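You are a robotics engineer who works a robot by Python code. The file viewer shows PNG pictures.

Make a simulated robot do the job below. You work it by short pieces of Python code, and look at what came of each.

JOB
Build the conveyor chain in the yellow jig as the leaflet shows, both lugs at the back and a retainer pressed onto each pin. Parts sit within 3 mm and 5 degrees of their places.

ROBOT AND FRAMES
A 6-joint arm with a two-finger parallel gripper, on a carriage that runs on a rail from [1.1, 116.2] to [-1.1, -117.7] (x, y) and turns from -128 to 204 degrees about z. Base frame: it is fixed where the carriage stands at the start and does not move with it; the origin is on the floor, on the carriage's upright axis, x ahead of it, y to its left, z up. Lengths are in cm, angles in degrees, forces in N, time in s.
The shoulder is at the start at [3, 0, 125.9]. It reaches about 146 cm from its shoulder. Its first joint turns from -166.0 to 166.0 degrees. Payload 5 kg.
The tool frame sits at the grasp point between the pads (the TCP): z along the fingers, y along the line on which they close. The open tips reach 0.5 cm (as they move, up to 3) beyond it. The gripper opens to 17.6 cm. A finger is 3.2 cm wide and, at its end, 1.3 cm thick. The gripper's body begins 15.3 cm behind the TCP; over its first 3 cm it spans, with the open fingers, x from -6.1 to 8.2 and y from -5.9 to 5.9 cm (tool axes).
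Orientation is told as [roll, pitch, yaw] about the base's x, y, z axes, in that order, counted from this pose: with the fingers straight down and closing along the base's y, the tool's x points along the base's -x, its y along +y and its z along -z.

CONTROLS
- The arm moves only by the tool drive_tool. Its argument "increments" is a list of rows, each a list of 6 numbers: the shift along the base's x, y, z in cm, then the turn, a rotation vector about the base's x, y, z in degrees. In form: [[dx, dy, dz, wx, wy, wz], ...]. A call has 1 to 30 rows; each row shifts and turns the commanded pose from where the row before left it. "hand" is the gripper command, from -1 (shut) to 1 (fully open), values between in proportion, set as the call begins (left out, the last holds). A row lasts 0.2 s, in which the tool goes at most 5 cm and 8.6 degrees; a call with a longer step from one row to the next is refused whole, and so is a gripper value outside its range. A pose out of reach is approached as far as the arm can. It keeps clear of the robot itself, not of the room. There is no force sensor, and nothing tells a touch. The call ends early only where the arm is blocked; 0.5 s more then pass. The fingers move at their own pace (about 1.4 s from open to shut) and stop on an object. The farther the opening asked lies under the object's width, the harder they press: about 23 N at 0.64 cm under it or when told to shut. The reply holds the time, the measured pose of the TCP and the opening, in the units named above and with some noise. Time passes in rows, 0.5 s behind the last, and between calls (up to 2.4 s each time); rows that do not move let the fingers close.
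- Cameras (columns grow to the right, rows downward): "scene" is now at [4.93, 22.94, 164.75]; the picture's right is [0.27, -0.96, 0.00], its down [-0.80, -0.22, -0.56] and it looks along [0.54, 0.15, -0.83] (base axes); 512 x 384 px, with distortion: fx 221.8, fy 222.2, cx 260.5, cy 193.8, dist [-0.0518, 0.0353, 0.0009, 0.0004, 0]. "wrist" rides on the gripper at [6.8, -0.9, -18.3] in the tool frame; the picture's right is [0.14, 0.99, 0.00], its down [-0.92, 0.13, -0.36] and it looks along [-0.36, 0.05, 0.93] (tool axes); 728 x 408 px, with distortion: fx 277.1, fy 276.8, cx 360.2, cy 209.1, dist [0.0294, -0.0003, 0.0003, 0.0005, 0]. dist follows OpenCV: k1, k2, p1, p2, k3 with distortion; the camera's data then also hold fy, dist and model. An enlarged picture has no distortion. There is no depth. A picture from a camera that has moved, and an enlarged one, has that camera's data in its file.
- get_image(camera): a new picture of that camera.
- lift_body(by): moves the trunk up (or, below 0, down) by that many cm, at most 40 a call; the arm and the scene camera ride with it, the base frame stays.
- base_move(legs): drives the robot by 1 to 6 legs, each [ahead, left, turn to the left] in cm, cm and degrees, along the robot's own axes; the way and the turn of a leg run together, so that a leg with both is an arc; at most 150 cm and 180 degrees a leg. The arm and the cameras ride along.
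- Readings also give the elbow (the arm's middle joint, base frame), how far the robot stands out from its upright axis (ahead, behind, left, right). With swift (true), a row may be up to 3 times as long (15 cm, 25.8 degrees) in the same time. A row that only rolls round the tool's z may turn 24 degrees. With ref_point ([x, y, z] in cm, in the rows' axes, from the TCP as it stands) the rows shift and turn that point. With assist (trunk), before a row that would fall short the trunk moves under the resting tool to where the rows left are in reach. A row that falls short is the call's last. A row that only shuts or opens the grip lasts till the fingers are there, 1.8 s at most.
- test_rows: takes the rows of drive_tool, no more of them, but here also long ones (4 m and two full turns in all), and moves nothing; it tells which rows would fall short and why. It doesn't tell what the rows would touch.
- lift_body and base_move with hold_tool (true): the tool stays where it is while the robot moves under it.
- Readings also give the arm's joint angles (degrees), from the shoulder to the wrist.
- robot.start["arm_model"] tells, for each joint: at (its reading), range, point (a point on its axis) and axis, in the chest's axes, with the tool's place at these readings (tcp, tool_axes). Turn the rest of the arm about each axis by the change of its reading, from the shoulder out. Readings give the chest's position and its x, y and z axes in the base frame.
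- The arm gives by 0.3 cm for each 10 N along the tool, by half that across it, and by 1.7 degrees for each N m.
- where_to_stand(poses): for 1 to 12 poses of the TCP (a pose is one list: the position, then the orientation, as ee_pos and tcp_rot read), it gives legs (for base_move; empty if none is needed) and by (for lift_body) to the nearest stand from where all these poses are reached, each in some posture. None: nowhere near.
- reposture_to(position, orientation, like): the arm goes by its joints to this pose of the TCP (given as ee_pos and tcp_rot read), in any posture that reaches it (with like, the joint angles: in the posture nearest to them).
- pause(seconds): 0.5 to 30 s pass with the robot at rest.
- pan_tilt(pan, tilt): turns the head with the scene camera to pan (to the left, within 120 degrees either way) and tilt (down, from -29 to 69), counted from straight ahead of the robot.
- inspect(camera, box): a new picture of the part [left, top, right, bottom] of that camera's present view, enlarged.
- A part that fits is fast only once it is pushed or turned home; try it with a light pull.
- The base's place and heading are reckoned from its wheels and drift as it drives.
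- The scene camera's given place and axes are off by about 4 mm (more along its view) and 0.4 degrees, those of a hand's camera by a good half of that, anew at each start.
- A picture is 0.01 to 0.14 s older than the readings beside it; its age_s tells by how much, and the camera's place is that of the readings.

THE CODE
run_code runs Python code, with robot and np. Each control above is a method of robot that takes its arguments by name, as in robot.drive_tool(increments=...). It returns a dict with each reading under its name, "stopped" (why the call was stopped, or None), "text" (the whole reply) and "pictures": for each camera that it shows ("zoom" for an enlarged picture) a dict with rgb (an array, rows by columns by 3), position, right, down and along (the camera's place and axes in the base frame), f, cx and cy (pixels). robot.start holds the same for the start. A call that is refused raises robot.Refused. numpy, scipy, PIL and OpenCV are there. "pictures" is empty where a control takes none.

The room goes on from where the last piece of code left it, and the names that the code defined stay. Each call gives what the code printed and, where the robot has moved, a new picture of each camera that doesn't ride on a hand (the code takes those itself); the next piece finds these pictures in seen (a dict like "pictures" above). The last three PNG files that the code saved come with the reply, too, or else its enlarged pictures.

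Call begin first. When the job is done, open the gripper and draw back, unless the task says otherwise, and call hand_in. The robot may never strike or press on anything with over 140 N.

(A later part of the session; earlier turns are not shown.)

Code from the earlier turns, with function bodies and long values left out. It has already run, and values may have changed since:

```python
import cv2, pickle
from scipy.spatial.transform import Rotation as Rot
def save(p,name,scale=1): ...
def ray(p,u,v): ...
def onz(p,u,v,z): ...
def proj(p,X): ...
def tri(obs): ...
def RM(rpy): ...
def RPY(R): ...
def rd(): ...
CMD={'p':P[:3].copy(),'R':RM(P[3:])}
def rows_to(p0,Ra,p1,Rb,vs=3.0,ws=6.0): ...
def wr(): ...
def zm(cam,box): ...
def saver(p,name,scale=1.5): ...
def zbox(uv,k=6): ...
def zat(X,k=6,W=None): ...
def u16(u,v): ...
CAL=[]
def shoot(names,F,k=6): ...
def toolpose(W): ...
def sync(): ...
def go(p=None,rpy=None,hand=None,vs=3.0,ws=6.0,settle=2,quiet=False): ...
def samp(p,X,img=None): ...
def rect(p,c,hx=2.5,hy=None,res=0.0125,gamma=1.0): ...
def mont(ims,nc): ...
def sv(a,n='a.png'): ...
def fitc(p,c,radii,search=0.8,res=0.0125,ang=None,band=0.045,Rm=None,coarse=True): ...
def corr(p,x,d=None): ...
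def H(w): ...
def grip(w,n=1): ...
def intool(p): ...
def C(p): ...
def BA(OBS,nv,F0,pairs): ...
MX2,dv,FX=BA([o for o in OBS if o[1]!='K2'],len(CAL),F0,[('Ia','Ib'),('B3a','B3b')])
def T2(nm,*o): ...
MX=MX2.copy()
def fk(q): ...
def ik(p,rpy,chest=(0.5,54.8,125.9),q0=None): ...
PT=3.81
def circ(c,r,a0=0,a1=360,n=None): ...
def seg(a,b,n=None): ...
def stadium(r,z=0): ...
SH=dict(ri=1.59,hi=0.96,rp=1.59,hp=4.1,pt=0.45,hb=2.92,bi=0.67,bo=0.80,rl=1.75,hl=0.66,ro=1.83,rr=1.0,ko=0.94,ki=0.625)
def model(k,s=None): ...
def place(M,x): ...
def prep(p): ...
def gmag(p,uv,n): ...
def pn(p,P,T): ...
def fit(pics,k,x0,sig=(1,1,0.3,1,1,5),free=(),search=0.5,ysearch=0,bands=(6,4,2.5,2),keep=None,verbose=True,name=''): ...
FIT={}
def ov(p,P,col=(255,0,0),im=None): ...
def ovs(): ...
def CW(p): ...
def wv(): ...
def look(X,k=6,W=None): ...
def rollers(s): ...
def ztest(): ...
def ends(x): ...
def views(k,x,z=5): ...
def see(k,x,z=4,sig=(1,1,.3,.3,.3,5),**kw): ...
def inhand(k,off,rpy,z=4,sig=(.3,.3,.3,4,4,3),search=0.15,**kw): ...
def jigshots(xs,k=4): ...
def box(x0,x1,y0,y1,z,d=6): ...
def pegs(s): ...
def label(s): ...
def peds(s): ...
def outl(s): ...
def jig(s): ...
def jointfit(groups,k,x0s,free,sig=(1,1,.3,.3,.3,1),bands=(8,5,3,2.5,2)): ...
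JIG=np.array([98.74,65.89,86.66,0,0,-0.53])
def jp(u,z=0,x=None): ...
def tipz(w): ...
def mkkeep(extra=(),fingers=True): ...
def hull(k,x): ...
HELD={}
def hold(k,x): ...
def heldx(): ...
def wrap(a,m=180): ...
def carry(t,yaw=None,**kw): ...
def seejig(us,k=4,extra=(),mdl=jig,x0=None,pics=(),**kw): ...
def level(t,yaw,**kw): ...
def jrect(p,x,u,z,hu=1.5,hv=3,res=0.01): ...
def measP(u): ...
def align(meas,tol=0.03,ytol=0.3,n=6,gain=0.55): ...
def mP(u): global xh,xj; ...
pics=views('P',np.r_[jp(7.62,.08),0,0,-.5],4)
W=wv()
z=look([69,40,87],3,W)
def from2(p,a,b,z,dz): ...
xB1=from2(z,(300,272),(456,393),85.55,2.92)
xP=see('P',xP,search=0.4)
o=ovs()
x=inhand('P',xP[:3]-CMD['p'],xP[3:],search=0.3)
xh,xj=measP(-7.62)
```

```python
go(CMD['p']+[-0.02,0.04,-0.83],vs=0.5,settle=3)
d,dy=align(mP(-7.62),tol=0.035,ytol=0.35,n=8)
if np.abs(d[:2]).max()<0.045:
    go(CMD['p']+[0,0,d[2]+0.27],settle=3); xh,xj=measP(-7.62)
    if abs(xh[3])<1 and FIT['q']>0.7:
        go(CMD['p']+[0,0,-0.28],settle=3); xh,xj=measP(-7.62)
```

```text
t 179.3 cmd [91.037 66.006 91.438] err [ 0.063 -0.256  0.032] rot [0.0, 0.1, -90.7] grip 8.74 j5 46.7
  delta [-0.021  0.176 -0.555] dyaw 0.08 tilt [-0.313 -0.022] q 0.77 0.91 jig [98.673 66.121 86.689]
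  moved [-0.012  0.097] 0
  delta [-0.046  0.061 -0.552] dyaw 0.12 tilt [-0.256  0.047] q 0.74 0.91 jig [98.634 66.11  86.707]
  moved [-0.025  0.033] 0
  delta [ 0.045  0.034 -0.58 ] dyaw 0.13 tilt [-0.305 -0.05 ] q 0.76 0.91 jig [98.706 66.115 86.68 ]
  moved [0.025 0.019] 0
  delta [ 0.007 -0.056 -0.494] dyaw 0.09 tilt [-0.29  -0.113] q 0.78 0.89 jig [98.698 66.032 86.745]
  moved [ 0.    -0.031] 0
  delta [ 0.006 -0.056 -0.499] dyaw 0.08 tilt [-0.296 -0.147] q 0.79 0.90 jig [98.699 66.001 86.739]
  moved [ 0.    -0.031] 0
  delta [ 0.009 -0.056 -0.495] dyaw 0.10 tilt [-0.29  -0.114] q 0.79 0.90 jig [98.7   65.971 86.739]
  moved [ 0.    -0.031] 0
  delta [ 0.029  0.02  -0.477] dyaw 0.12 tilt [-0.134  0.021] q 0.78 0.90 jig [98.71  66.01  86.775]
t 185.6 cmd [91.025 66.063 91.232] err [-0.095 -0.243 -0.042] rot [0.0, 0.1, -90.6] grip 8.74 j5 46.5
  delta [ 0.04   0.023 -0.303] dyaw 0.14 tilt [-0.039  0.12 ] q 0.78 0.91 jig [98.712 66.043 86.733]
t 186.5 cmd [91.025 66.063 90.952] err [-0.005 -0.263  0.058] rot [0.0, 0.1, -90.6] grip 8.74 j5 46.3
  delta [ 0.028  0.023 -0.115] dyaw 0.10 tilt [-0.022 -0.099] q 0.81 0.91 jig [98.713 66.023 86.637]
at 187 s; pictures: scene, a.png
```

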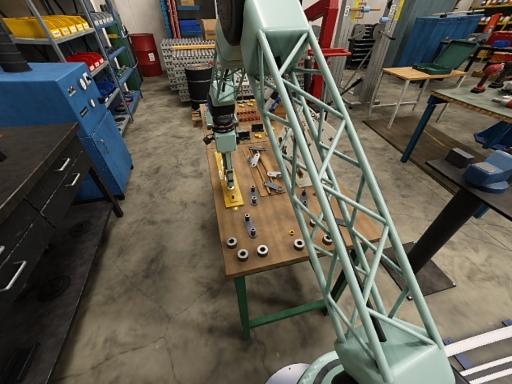

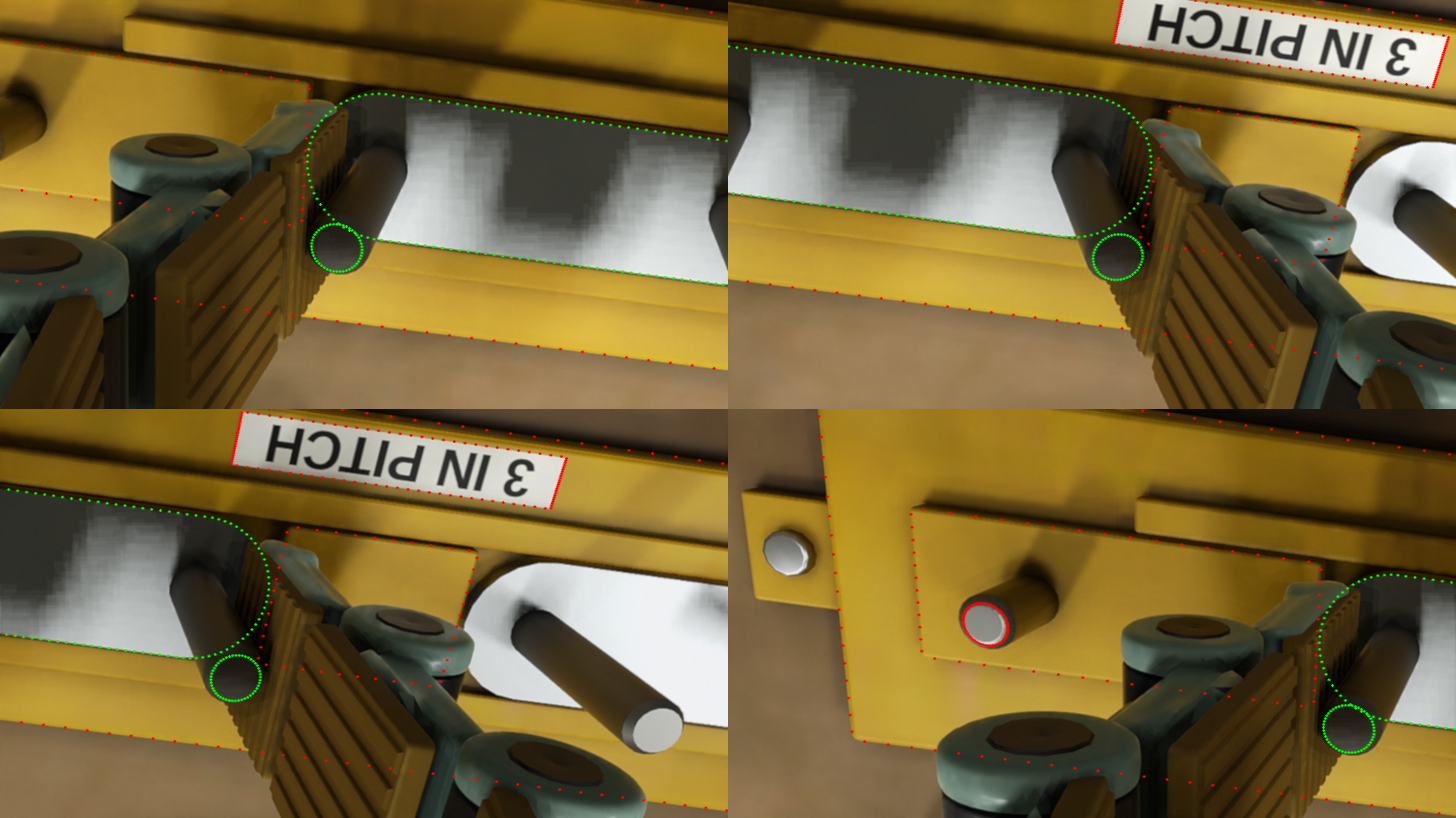

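```python
print(grip(10.2,3))
go(CMD['p']+[0,0,5],vs=1,settle=0)
go([98.7,66,99],[0,0,-90.5],hand=1,settle=4)
def tojig(X,xj):
    return Rot.from_euler('xyz',xj[3:],degrees=True).as_matrix().T@(np.array(X)-xj[:3])
def pinsurvey():
    W=wv(); pics=[look(jp(u,1.5),4,W) for u in(-17,-7.62,0,7.62,17)]
    ex=hull('P',np.r_[jp(-7.62,.08),JIG[3:]])+hull('P',np.r_[jp(7.62,.08),JIG[3:]])
    xj=fit(pics,jig,JIG,sig=(1,1,.3,.15,.15,.5),search=0.4,keep=mkkeep(ex[1:3]+ex[4:]),name='jig'); o=ovs(); out=[]
    for u in(-7.62,7.62):
        x=fit(pics,'P',np.r_[jp(u,.08,xj),xj[3:]],sig=(.3,.3,.3,3,3,2),search=0.2,keep=mkkeep())
        o=[ov(p,FIT['last'][1],(0,255,0),im) for p,im in zip(pics,o)]
        for s in(-PT,PT): out.append(tojig(place(np.array([[s,0,SH['hp'],1,0,0]]),x)[0][0],xj))
    sv(mont(o,2)); return np.array(out)
PINS=pinsurvey(); print(PINS)
```

```text
10.27
t 189.1 cmd [91.025 66.063 95.952] err [-0.025 -0.093 -0.062] rot [0.1, 0.1, -90.6] grip 10.27 j5 50.1
t 190.5 cmd [98.7 66.  99. ] err [-0.15 -0.24  0.04] rot [0.0, -0.2, -90.7] grip 17.6 j5 60.5
jig [98.79  66.121 86.66   0.53   0.008 -0.566] inl 0.90 rms 0.36 
P [91.13  66.17  86.766  0.12   0.112 -0.642] inl 0.93 rms 0.27 
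P [106.398  66.049  86.752   0.096  -0.035  -0.608] inl 0.93 rms 0.29 
[[-11.462   0.015   5.227]
 [ -3.842   0.005   5.213]
 [  3.794   0.045   5.205]
 [ 11.414   0.039   5.21 ]]
at 191 s; pictures: scene, a.png
```

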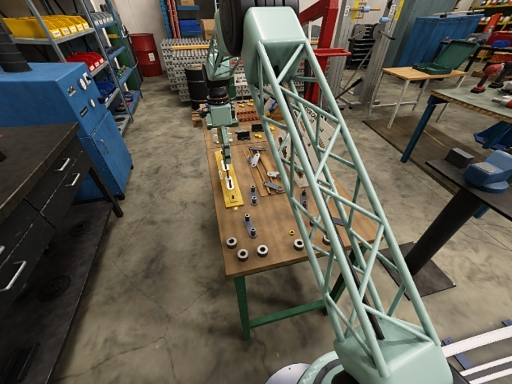

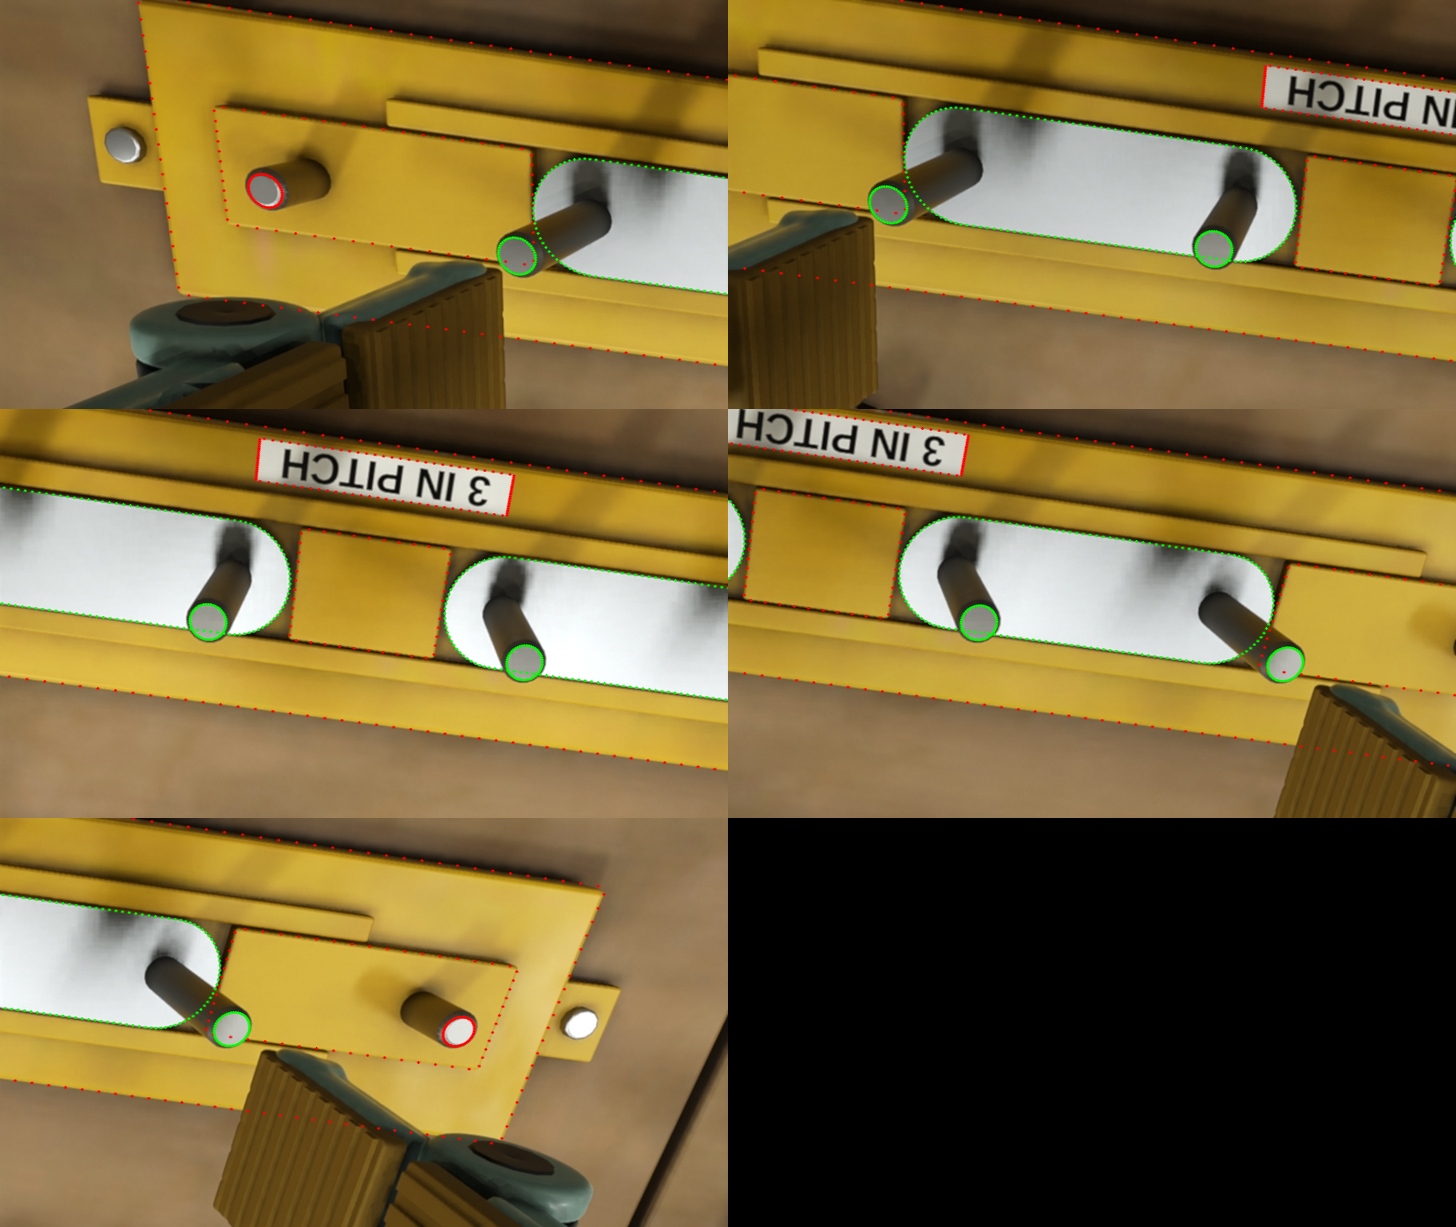

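```python
PINS[:,1]-=0.038
go([70,55,106],[0,0,0],hand=H(10.4),settle=3)
S=robot.get_image(camera='scene')['pictures']['scene']
uv=proj(S,CMD['p']+[0,0,8])[0]
z=zm('scene',[uv[0]-56,uv[1]-42,uv[0]+56,uv[1]+42])
G=np.array([CMD['p']+[0,y,zz] for y in np.arange(-12,12.1,2) for zz in np.arange(-2,20,2)])
im=cv2.resize(z['rgb'],None,fx=2,fy=2,interpolation=cv2.INTER_CUBIC)
for X,u in zip(G,proj(z,G)):
    cv2.circle(im,(int(u[0]*2),int(u[1]*2)),2,(255,0,0) if abs(X[1]-55)%10>0.1 else (0,0,255),-1)
sv(im)
```

```text
t 194.4 cmd [ 70.  55. 106.] err [-0.08 -0.32 -0.03] rot [0.0, -0.2, 0.3] grip 10.36 j5 43.1
at 194 s; pictures: scene, a.png
```

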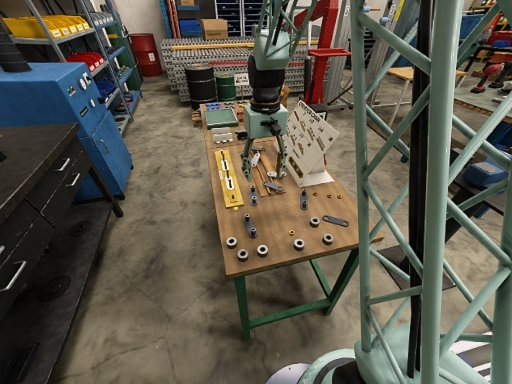

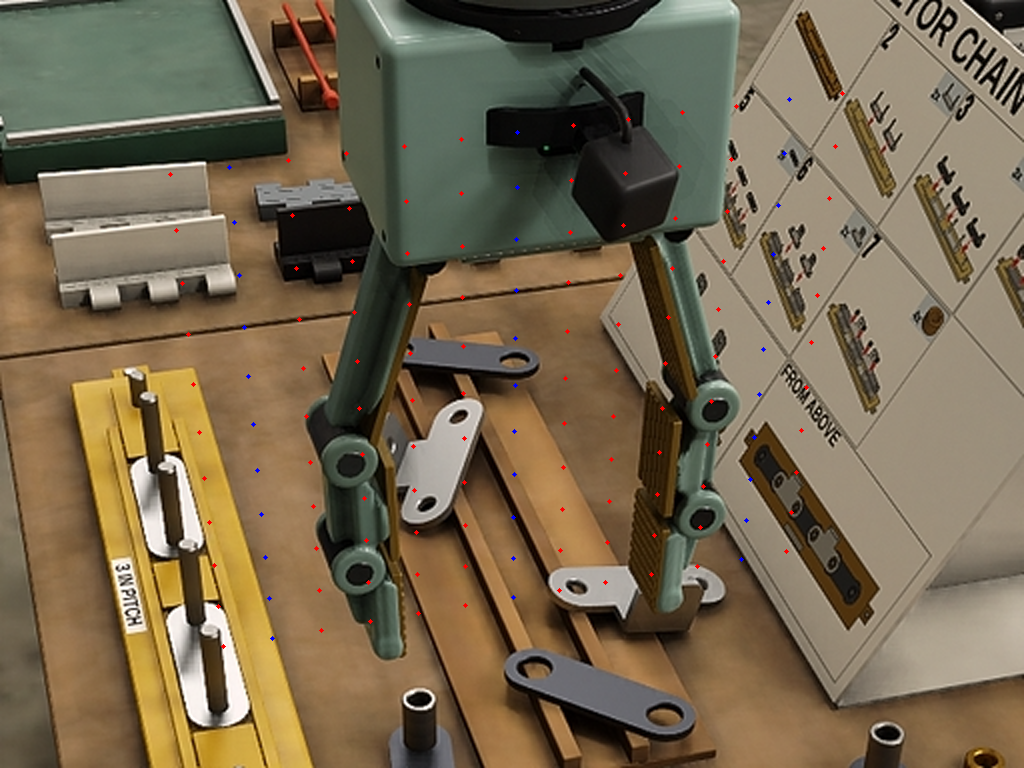

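```python
go([69,40,103],[0,0,-112.6],hand=H(10.5),settle=0)
go([70.95,35.8,95],vs=1.5,settle=4)
xB=see('B',xB1,ysearch=2); o=ovs()
W=wv(); z=look([80.6,32,88],3,W)
sv(mont(o+[ov(z,seg([80.6,34,85.15],[80.6,18.7,110.9],30)[:,:3]),W['rgb']],2))
```

```text
t 198.7 cmd [ 69.  40. 103.] err [ 0.21 -0.37  0.04] rot [-0.2, -0.1, -112.6] grip 10.48 j5 40.7
t 200.9 cmd [70.95 35.8  95.  ] err [-0.04 -0.36  0.  ] rot [-0.1, -0.2, -112.5] grip 10.48 j5 34.4
B [ 70.897  35.835  85.474  -0.115   0.222 -23.218] inl 0.48 rms 0.51
at 201 s; pictures: scene, a.png
```

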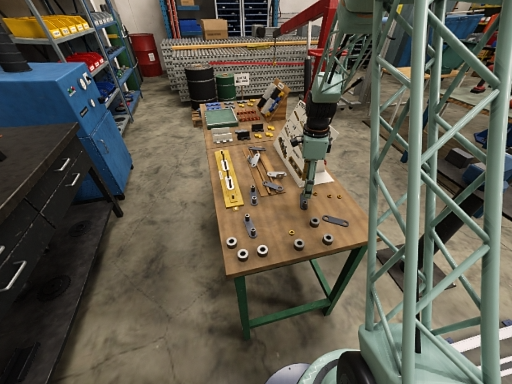

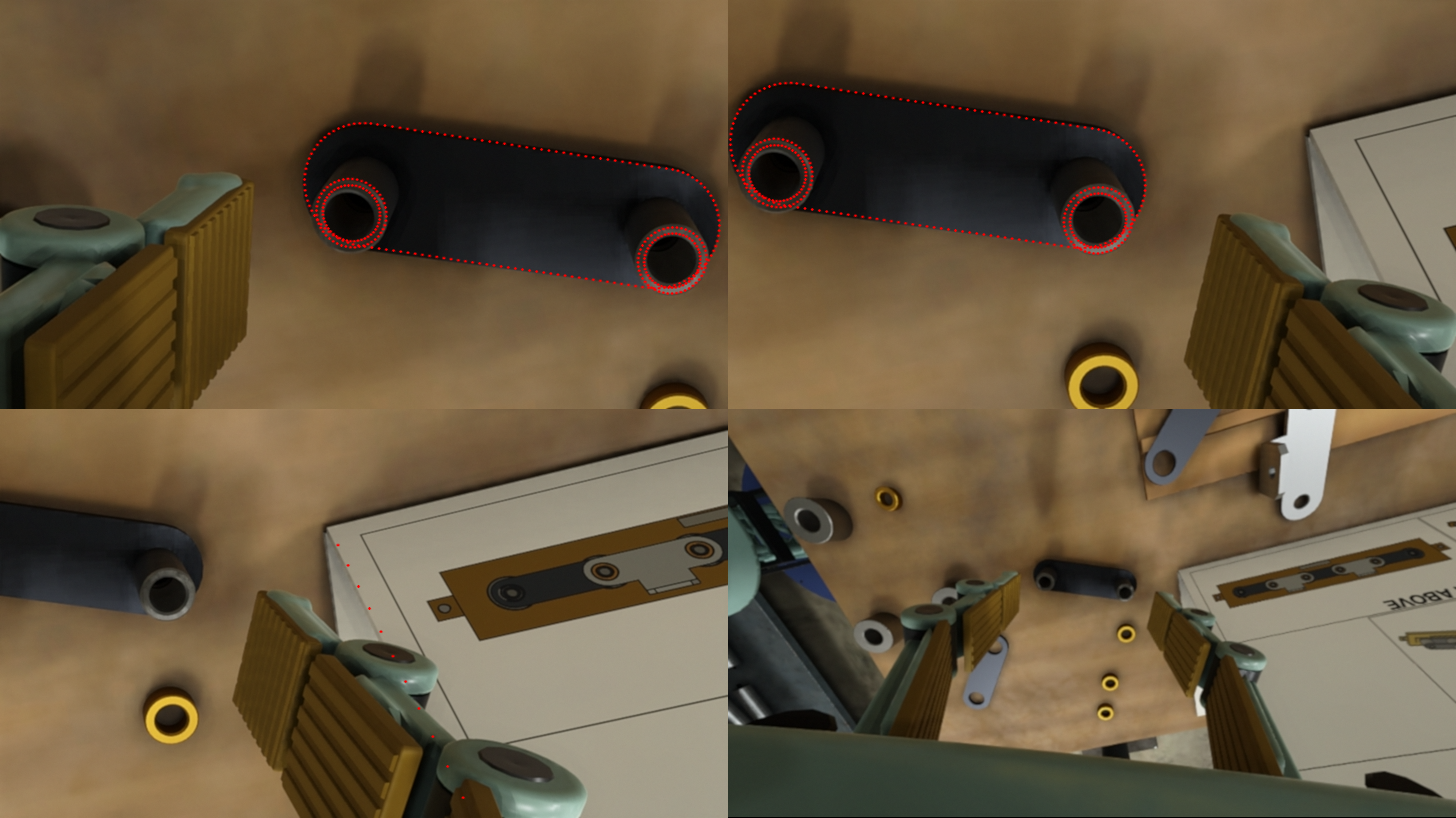

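```python
def fitm(pics,k,x0,sig=(1,1,.3,.3,.3,5),starts=None,name='',verbose=True,good=0.85,**kw):
    x0=np.array(x0,float); best=None
    starts=starts or [(0,0),(0.15,0),(-0.15,0),(0,1),(0,-1),(0.3,0),(-0.3,0)]
    for dz,dy in starts:
        if dy and k in('R','K','pin','bush'): continue
        xx=x0.copy(); xx[2]+=dz; xx[5]+=dy
        x=fit(pics,k,xx,sig=sig,verbose=False,**kw)
        if best is None or FIT['q']>best[0]: best=(FIT['q'],x,FIT['last'])
        if FIT['q']>good: break
    FIT['q'],x,FIT['last']=best
    if verbose: print(name or k,x,'q %.2f'%FIT['q'])
    return x
def see(k,x,z=4,sig=(1,1,.3,.3,.3,5),**kw):
    kw.setdefault('ysearch',0 if k in('R','K','pin','bush') else 1.5); kw.setdefault('bands',(8,5,3,2,2)); kw.setdefault('keep',mkkeep())
    return fitm(views(k,x,z),k,x,sig=sig,**kw)
xB=see('B',xB,z=5,search=0.3); sv(mont(ovs(),2))
```

```text
B [ 70.888  35.819  85.557  -0.406   0.937 -22.673] q 0.52
at 201 s; pictures: a.png
```

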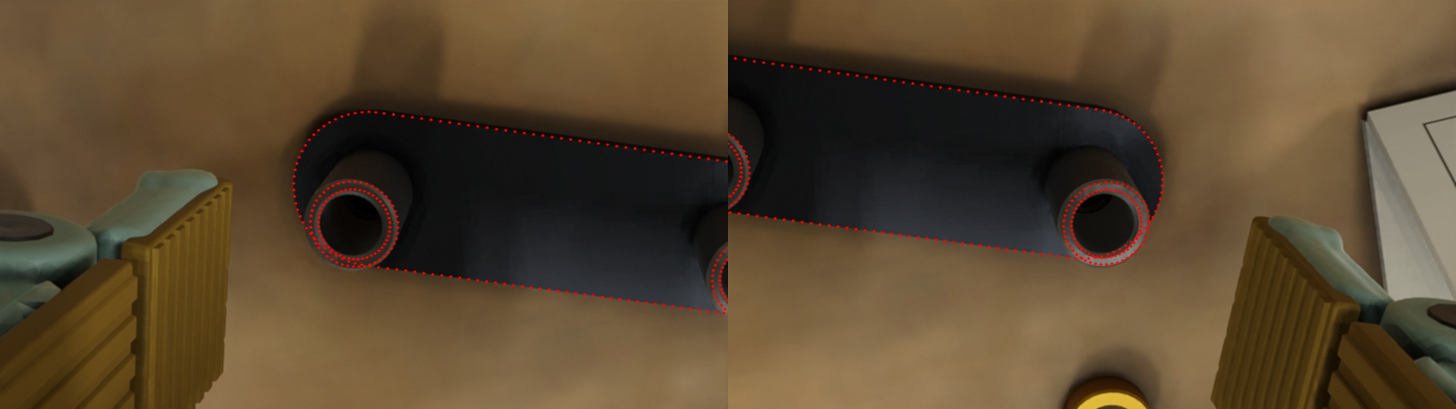

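```python
pics=FIT['last'][0]
E=ends(xB)+[0,0,2.92]
ims=[rect(pics[i],E[i],1.2,res=0.005,gamma=0.55) for i in (0,1)]+[rect(corr(CAL[0]['z']['B3a'],MX,np.zeros(6)),FX['B3a'],1.2,res=0.005,gamma=0.55)]
sv(mont(ims,3))
```

```text
at 201 s; pictures: a.png
```

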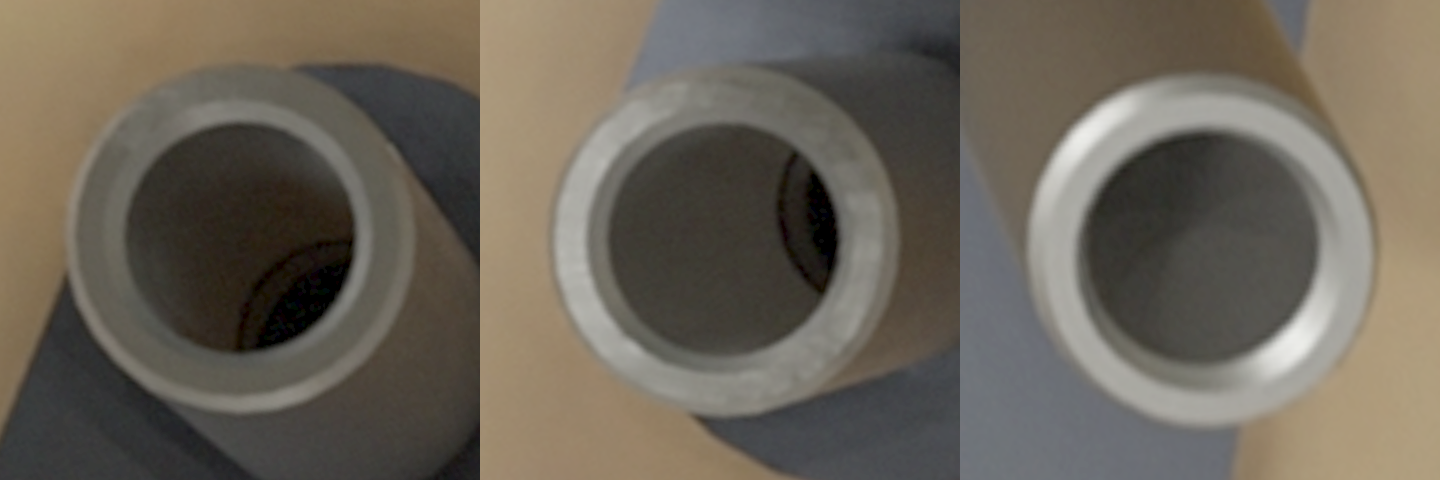

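```python
_model=model
SH.update(bi=0.58,bo=0.865,hbi=2.84,hbo=2.87)
def model(k,s=None):
    if k=='B':
        s={**SH,**(s or {})}
        return np.vstack([stadium(s['ri'])]+[circ([x,0,s['h'+q]],s[q],n=48) for x in(-PT,PT) for q in('bi','bo')])
    return _model(k,s)
x=fit(pics,'B',[70.89,35.82,85.55,0,0,-22.7],sig=(1,1,.2,.1,.1,3),search=0.2,ysearch=1.5,free=('bi','bo','hbi','hbo'),bands=(6,4,2.5,2))
sv(mont(ovs(),2))
xB=fitm(pics,'B',x,search=0.2)
```

```text
B [ 70.869  35.829  85.571  -0.049   0.041 -22.32 ] inl 0.86 rms 0.33 {'bi': 0.579, 'bo': 0.873, 'hbi': 2.892, 'hbo': 2.882}
B [ 70.868  35.834  85.592   0.05    0.105 -22.339] q 0.83
at 201 s; pictures: a.png
```

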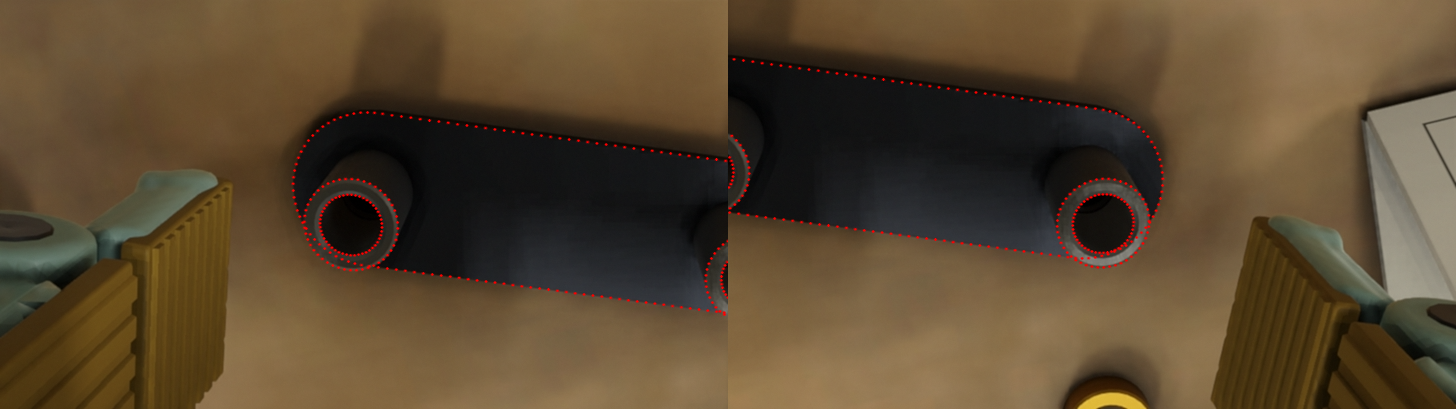

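```python
SH.update(bi=0.579,bo=0.872,hbi=2.87,hbo=2.885,hb=2.95)
def pickB(xB,zoff=2.85):
    go([xB[0],xB[1],xB[2]+zoff+3],[0,0,xB[5]-90],vs=1.5,settle=2,quiet=True)
    xB=see('B',xB,search=0.3); assert FIT['q']>0.65
    go([xB[0],xB[1],xB[2]+zoff],[0,0,xB[5]-90],vs=1,settle=3)
    xB=see('B',xB,search=0.3); assert FIT['q']>0.65
    print(grip(8.3,3))
    go(CMD['p']+[0,0,2],vs=1,settle=2,quiet=True)
    x=see('B',xB+[0,0,2,0,0,0],sig=(.3,.3,.3,3,2,2),search=0.25); hold('B',x); print('in hand',HELD['p']); sv(mont(ovs(),2),'b.png')
    go(CMD['p']+[0,0,9],vs=2,settle=0,quiet=True)
def jig2(s):
    Ms=[jig(s)]
    for i in(0,2):
        c=(PINS[i]+PINS[i+1])/2; Ms.append(model('P')+np.r_[c[0],c[1],0.09,0,0,0])
    return np.vstack(Ms)
def measB(u,us,mdl=jig2,k='B',z=4,ex=()):
    xh=heldx(); pics=views(k,xh,z)
    xh=fitm(pics,k,xh,sig=(.3,.3,.3,4,2,2),search=0.12,bands=(6,4,2.5,2),verbose=False,keep=mkkeep(),good=0.75); q=FIT['q']; Ph=FIT['last'][1]
    if q>0.62: hold(k,xh)
    W=wv(); pics=pics+[look(jp(a,1),4,W) for a in us]
    xj=fit(pics,mdl,JIG,sig=(1,1,.3,.05,.1,.5),search=0.4,keep=mkkeep(hull(k,xh)+list(ex)),verbose=False,bands=(8,5,3,2))
    sv(mont([ov(p,Ph,(0,255,0),im) for p,im in zip(FIT['last'][0],ovs())],2))
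    print('  delta',jp(u,0,xj)-xh[:3],'dyaw %.2f'%wrap(xj[5]-xh[5]),'tilt',xh[3:5],'q %.2f %.2f'%(q,FIT['q']),'jig',xj); return xh,xj
def mB(u,us,**kw):
    def m():
        global xh,xj
        xh,xj=measB(u,us,**kw); return jp(u,0,xj)-xh[:3],wrap(xj[5]-xh[5])
    return m
pickB(xB)
go([74,48,101],vs=2.5,settle=0,quiet=True)
carry(jp(0,10),JIG[5],vs=2.5,ws=4,settle=0)
carry(jp(0,6.1),JIG[5],vs=1.5,settle=4)
m=mB(-0.024,(-13,13)); m()
```

```text
B [ 70.88   35.805  85.542  -0.011   0.083 -22.252] q 0.85
t 203.5 cmd [70.88  35.805 88.392] err [ 0.11  -0.315  0.098] rot [-0.1, -0.2, -112.5] grip 10.48 j5 28.2
B [ 70.885  35.835  85.484  -0.164  -0.005 -22.37 ] q 0.82
9.35
B [ 70.919  35.795  87.419  -0.143  -0.176 -22.294] q 0.83
in hand [0.006 0.039 2.972]
t 212.2 cmd [98.701 65.884 99.632] err [ 0.189 -0.034 -0.132] rot [0.1, -0.1, -90.4] grip 9.35 j5 61.1
t 213.8 cmd [98.701 65.884 95.732] err [ 0.159 -0.254 -0.142] rot [0.1, -0.1, -90.4] grip 9.35 j5 58.1
  delta [-0.165  0.141 -6.05 ] dyaw -0.24 tilt [-0.043 -0.187] q 0.89 0.82 jig [98.601 66.038 86.717  0.024 -0.064 -0.544]
at 214 s; pictures: scene, b.png, a.png
```

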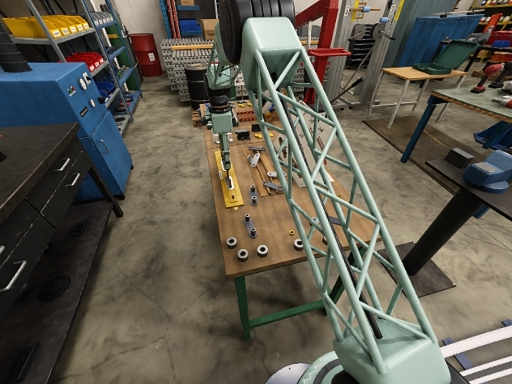

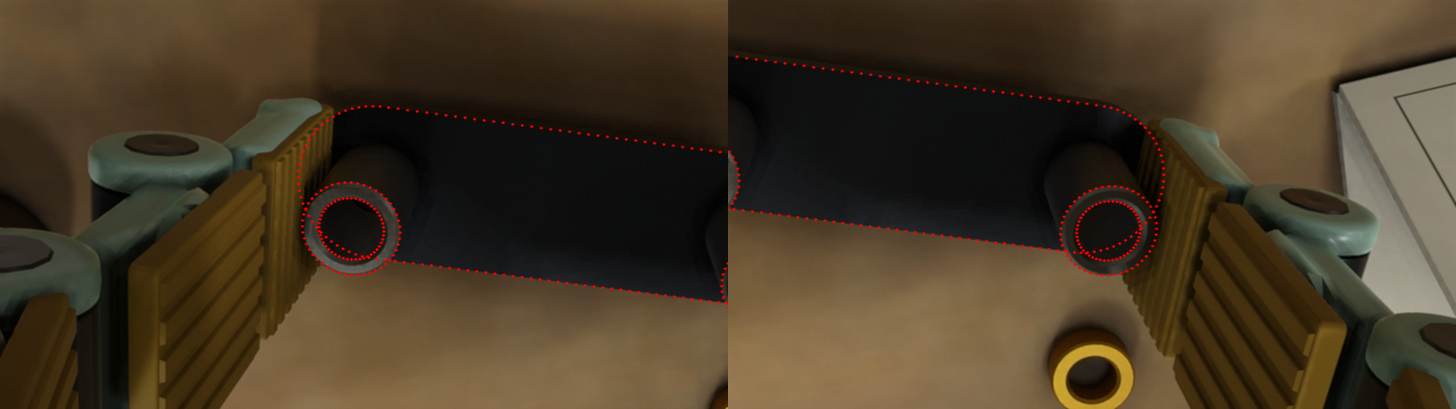

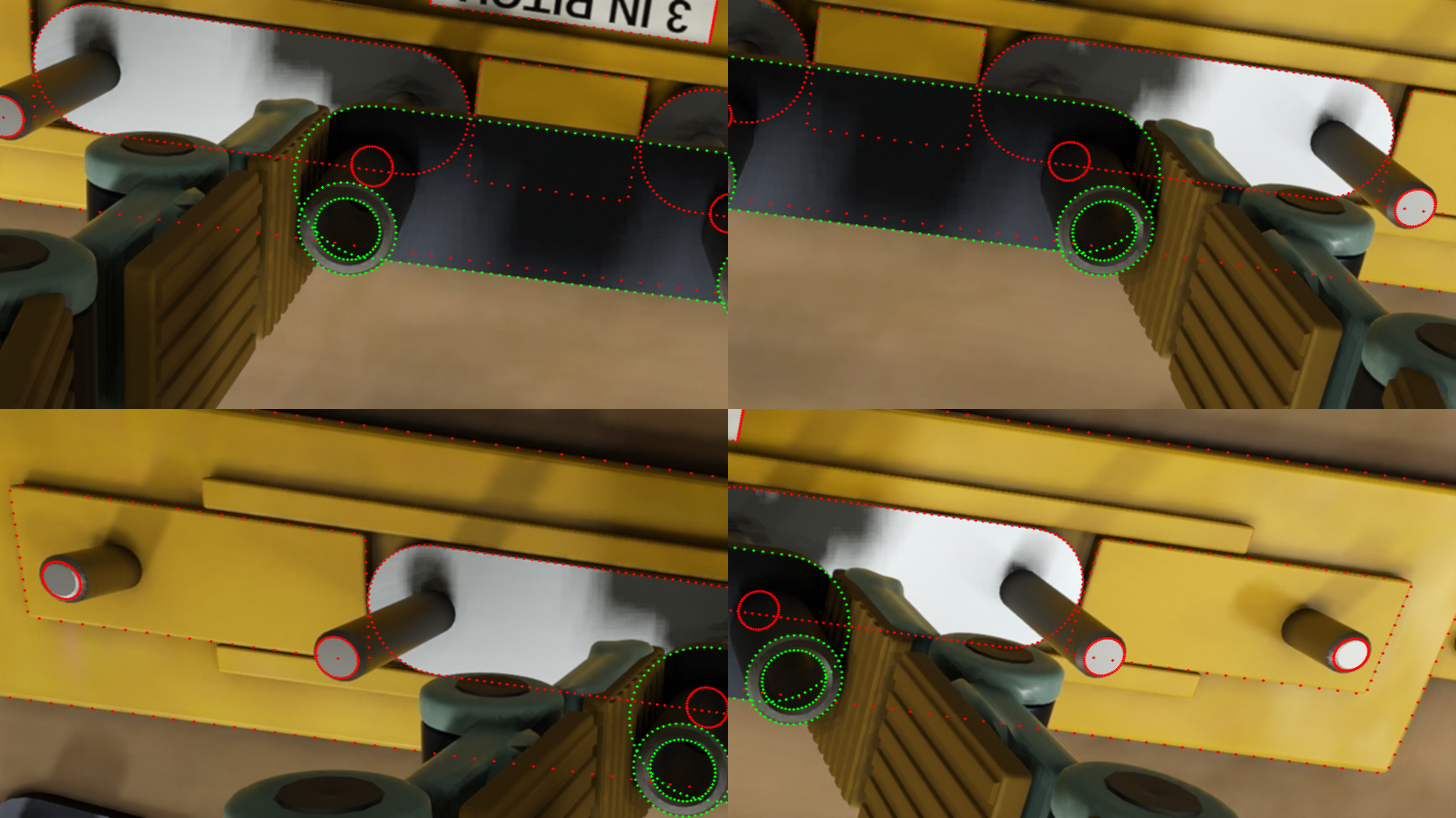

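```python
go(CMD['p']+[-0.12,0.1,-0.2],settle=3,quiet=True)
d,dy=align(m,tol=0.04,ytol=0.35,n=8)
if np.abs(d[:2]).max()<0.06:
    go(CMD['p']+[0,0,d[2]+5.35],vs=0.25,settle=3); d,dy=m()
    if d[2]>-5.47 and abs(xh[3])<1.5:
        go(CMD['p']+[0,0,-0.6],vs=0.25,settle=3); d,dy=m()
```

```text
delta [ 0.013  0.084 -5.892] dyaw -0.25 tilt [-0.085 -0.116] q 0.89 0.83 jig [98.655 66.08  86.674  0.03  -0.022 -0.428]
  moved [0.    0.046] -0.14
  delta [-0.019 -0.017 -5.826] dyaw -0.23 tilt [-0.162 -0.115] q 0.90 0.84 jig [98.622 66.023 86.741  0.029 -0.045 -0.471]
t 216.7 cmd [98.581 66.031 95.056] err [ 0.059 -0.201 -0.066] rot [0.1, -0.2, -90.4] grip 9.35 j5 57.4
  delta [-0.038 -0.006 -5.317] dyaw -0.23 tilt [-0.096 -0.13 ] q 0.88 0.86 jig [98.604 66.027 86.756  0.015 -0.019 -0.538]
t 218.0 cmd [98.581 66.031 94.456] err [ 0.109 -0.271 -0.086] rot [0.0, -0.1, -90.4] grip 9.35 j5 57.0
  delta [-0.029  0.    -4.693] dyaw -0.20 tilt [-0.139 -0.259] q 0.87 0.62 jig [98.62  66.033 86.783 -0.005 -0.121 -0.487]
at 218 s; pictures: scene, a.png
```

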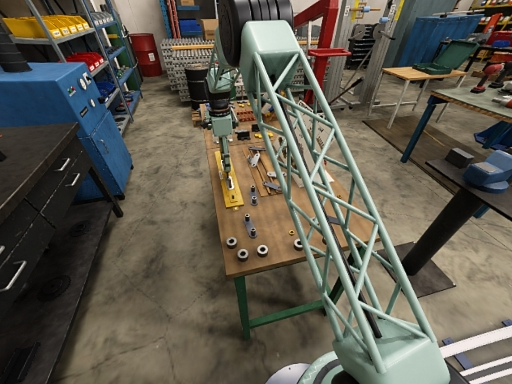

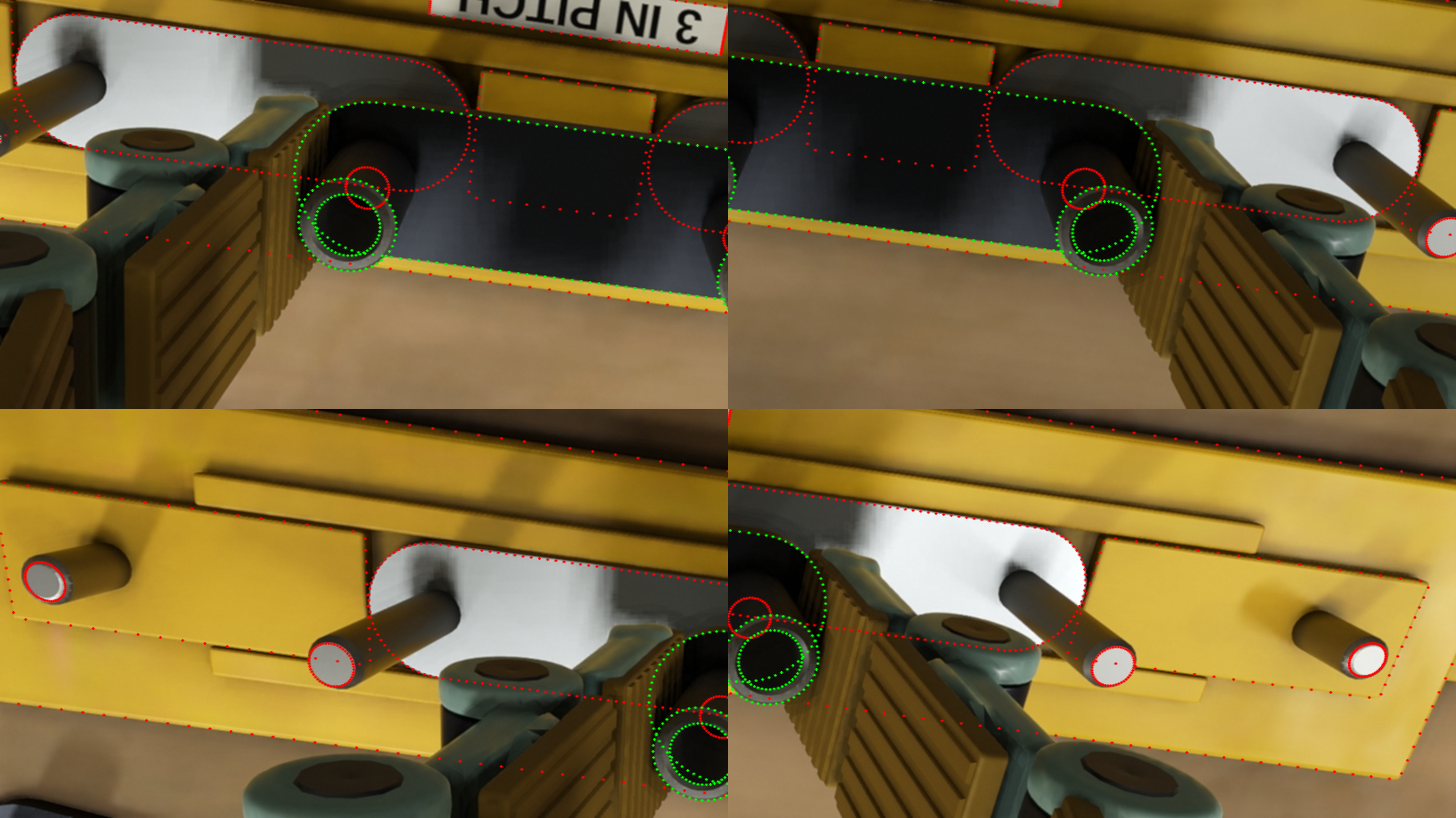

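```python
def slide(m,d,zs,gain=0.5,lim=0.18):
    for zt in zs:
        c=np.where(np.abs(d[:2])>0.035,np.clip(d[:2]*gain,-.06,.06),0)
        go(CMD['p']+[c[0],c[1],d[2]+zt],vs=0.4,settle=3,quiet=True); d,dy=m()
        if -d[2]>zt+lim or abs(xh[3])>2.5: print('NOT FOLLOWING',zt); break
    return d
d=slide(m,d,[3.7,2.7,1.7,0.8,0.42])
```

```text
delta [-0.144 -0.012 -3.676] dyaw -0.22 tilt [-0.035 -0.009] q 0.89 0.56 jig [98.493 66.028 86.806 -0.005  0.059 -0.481]
  delta [ 0.028  0.029 -2.784] dyaw -0.18 tilt [-0.053 -0.145] q 0.89 0.76 jig [98.614 66.07  86.729 -0.019 -0.022 -0.436]
  delta [-0.013  0.029 -1.703] dyaw -0.16 tilt [0.022 0.001] q 0.78 0.80 jig [98.568 66.067 86.711 -0.034 -0.056 -0.47 ]
  delta [-0.128  0.088 -0.73 ] dyaw -0.24 tilt [-0.101 -0.208] q 0.78 0.77 jig [98.462 66.125 86.783 -0.012  0.033 -0.451]
  delta [-0.075 -0.051 -0.533] dyaw -0.22 tilt [-0.123 -0.117] q 0.74 0.61 jig [98.45  66.039 86.696 -0.054  0.044 -0.431]
at 224 s; pictures: scene, a.png
```

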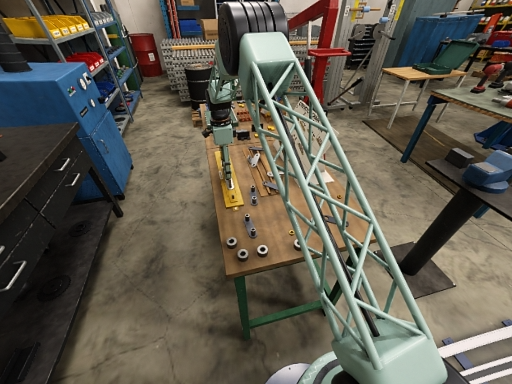

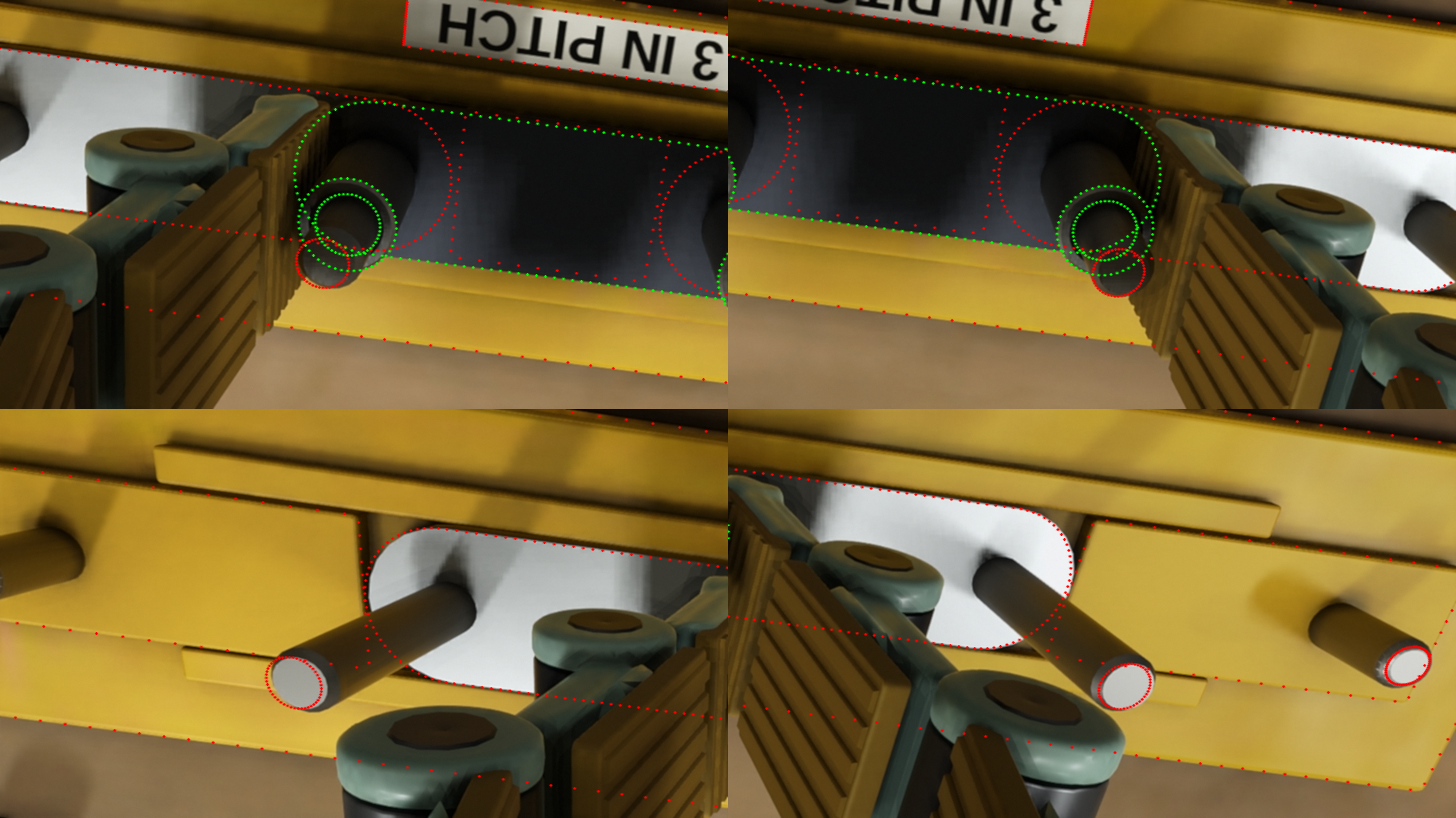

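```python
go(CMD['p']+[0,0,0.08],settle=2,quiet=True)
m=mB(0,(-14,14),mdl=jig); d,dy=align(m,tol=0.045,ytol=0.6,n=4)
print(grip(10.5,3))
go(CMD['p']+[0,0,7],vs=1,settle=0)
go([98.7,66,99],[0,0,-90.5],hand=1,settle=4)
def pinsurvey():
    W=wv(); pics=[look(jp(u,2.5),4,W) for u in(-17,-7.62,0,7.62,17)]
    ex=hull('P',np.r_[jp(-7.62,.08),JIG[3:]])+hull('P',np.r_[jp(7.62,.08),JIG[3:]])
    xj=fit(pics,jig,JIG,sig=(1,1,.3,.03,.1,.5),search=0.4,keep=mkkeep(ex[1:3]+ex[4:]+EXTRA),name='jig'); o=ovs(); out=[]
    for u in(-7.62,7.62):
        x=fit(pics,'pins',np.r_[jp(u,5.21,xj),xj[3:]],sig=(.3,.3,.03,.1,.1,2),search=0.2,ysearch=1.5,keep=mkkeep())
        o=[ov(p,FIT['last'][1],(0,255,0),im) for p,im in zip(pics,o)]
        for e in ends(x): out.append(tojig(e,xj))
    sv(mont(o,2)); return np.array(out)
EXTRA=hull('B',np.r_[jp(0,.5),JIG[3:]])
PINS=pinsurvey(); print(PINS)
```

```text
delta [-0.05  -0.061 -0.538] dyaw -0.24 tilt [-0.108 -0.127] q 0.74 0.75 jig [98.45  66.032 86.78  -0.003  0.054 -0.457]
  moved [-0.028 -0.033] 0
  delta [ 0.087  0.011 -0.513] dyaw -0.28 tilt [-0.119 -0.201] q 0.74 0.74 jig [98.565 66.063 86.79   0.004  0.005 -0.528]
  moved [0.048 0.   ] 0
  delta [ 0.046 -0.07  -0.49 ] dyaw -0.34 tilt [-0.142 -0.524] q 0.74 0.74 jig [98.586 65.989 86.837 -0.001 -0.039 -0.52 ]
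  moved [ 0.025 -0.038] 0
  delta [ 0.05   0.012 -0.537] dyaw -0.51 tilt [-0.097 -0.885] q 0.73 0.74 jig [98.628 66.039 86.789  0.013 -0.038 -0.51 ]
not converged
10.51
t 230.4 cmd [98.507 66.003 97.27 ] err [-0.007 -0.263 -0.08 ] rot [0.2, -0.1, -90.4] grip 10.51 j5 58.9
t 231.4 cmd [98.7 66.  99. ] err [ 0.07 -0.25 -0.12] rot [0.2, -0.1, -90.4] grip 17.54 j5 60.4
jig [98.609 66.029 86.821  0.039 -0.065 -0.533] inl 0.87 rms 0.45 
pins [90.924 66.106 92.027  0.037 -0.068 -0.142] inl 0.98 rms 0.23 
pins [106.157  65.989  92.038   0.035  -0.055  -0.936] inl 0.97 rms 0.24 
[[-11.49   -0.017   5.214]
 [ -3.87    0.035   5.214]
 [  3.744   0.06    5.209]
 [ 11.364   0.006   5.208]]
at 231 s; pictures: scene, a.png
```

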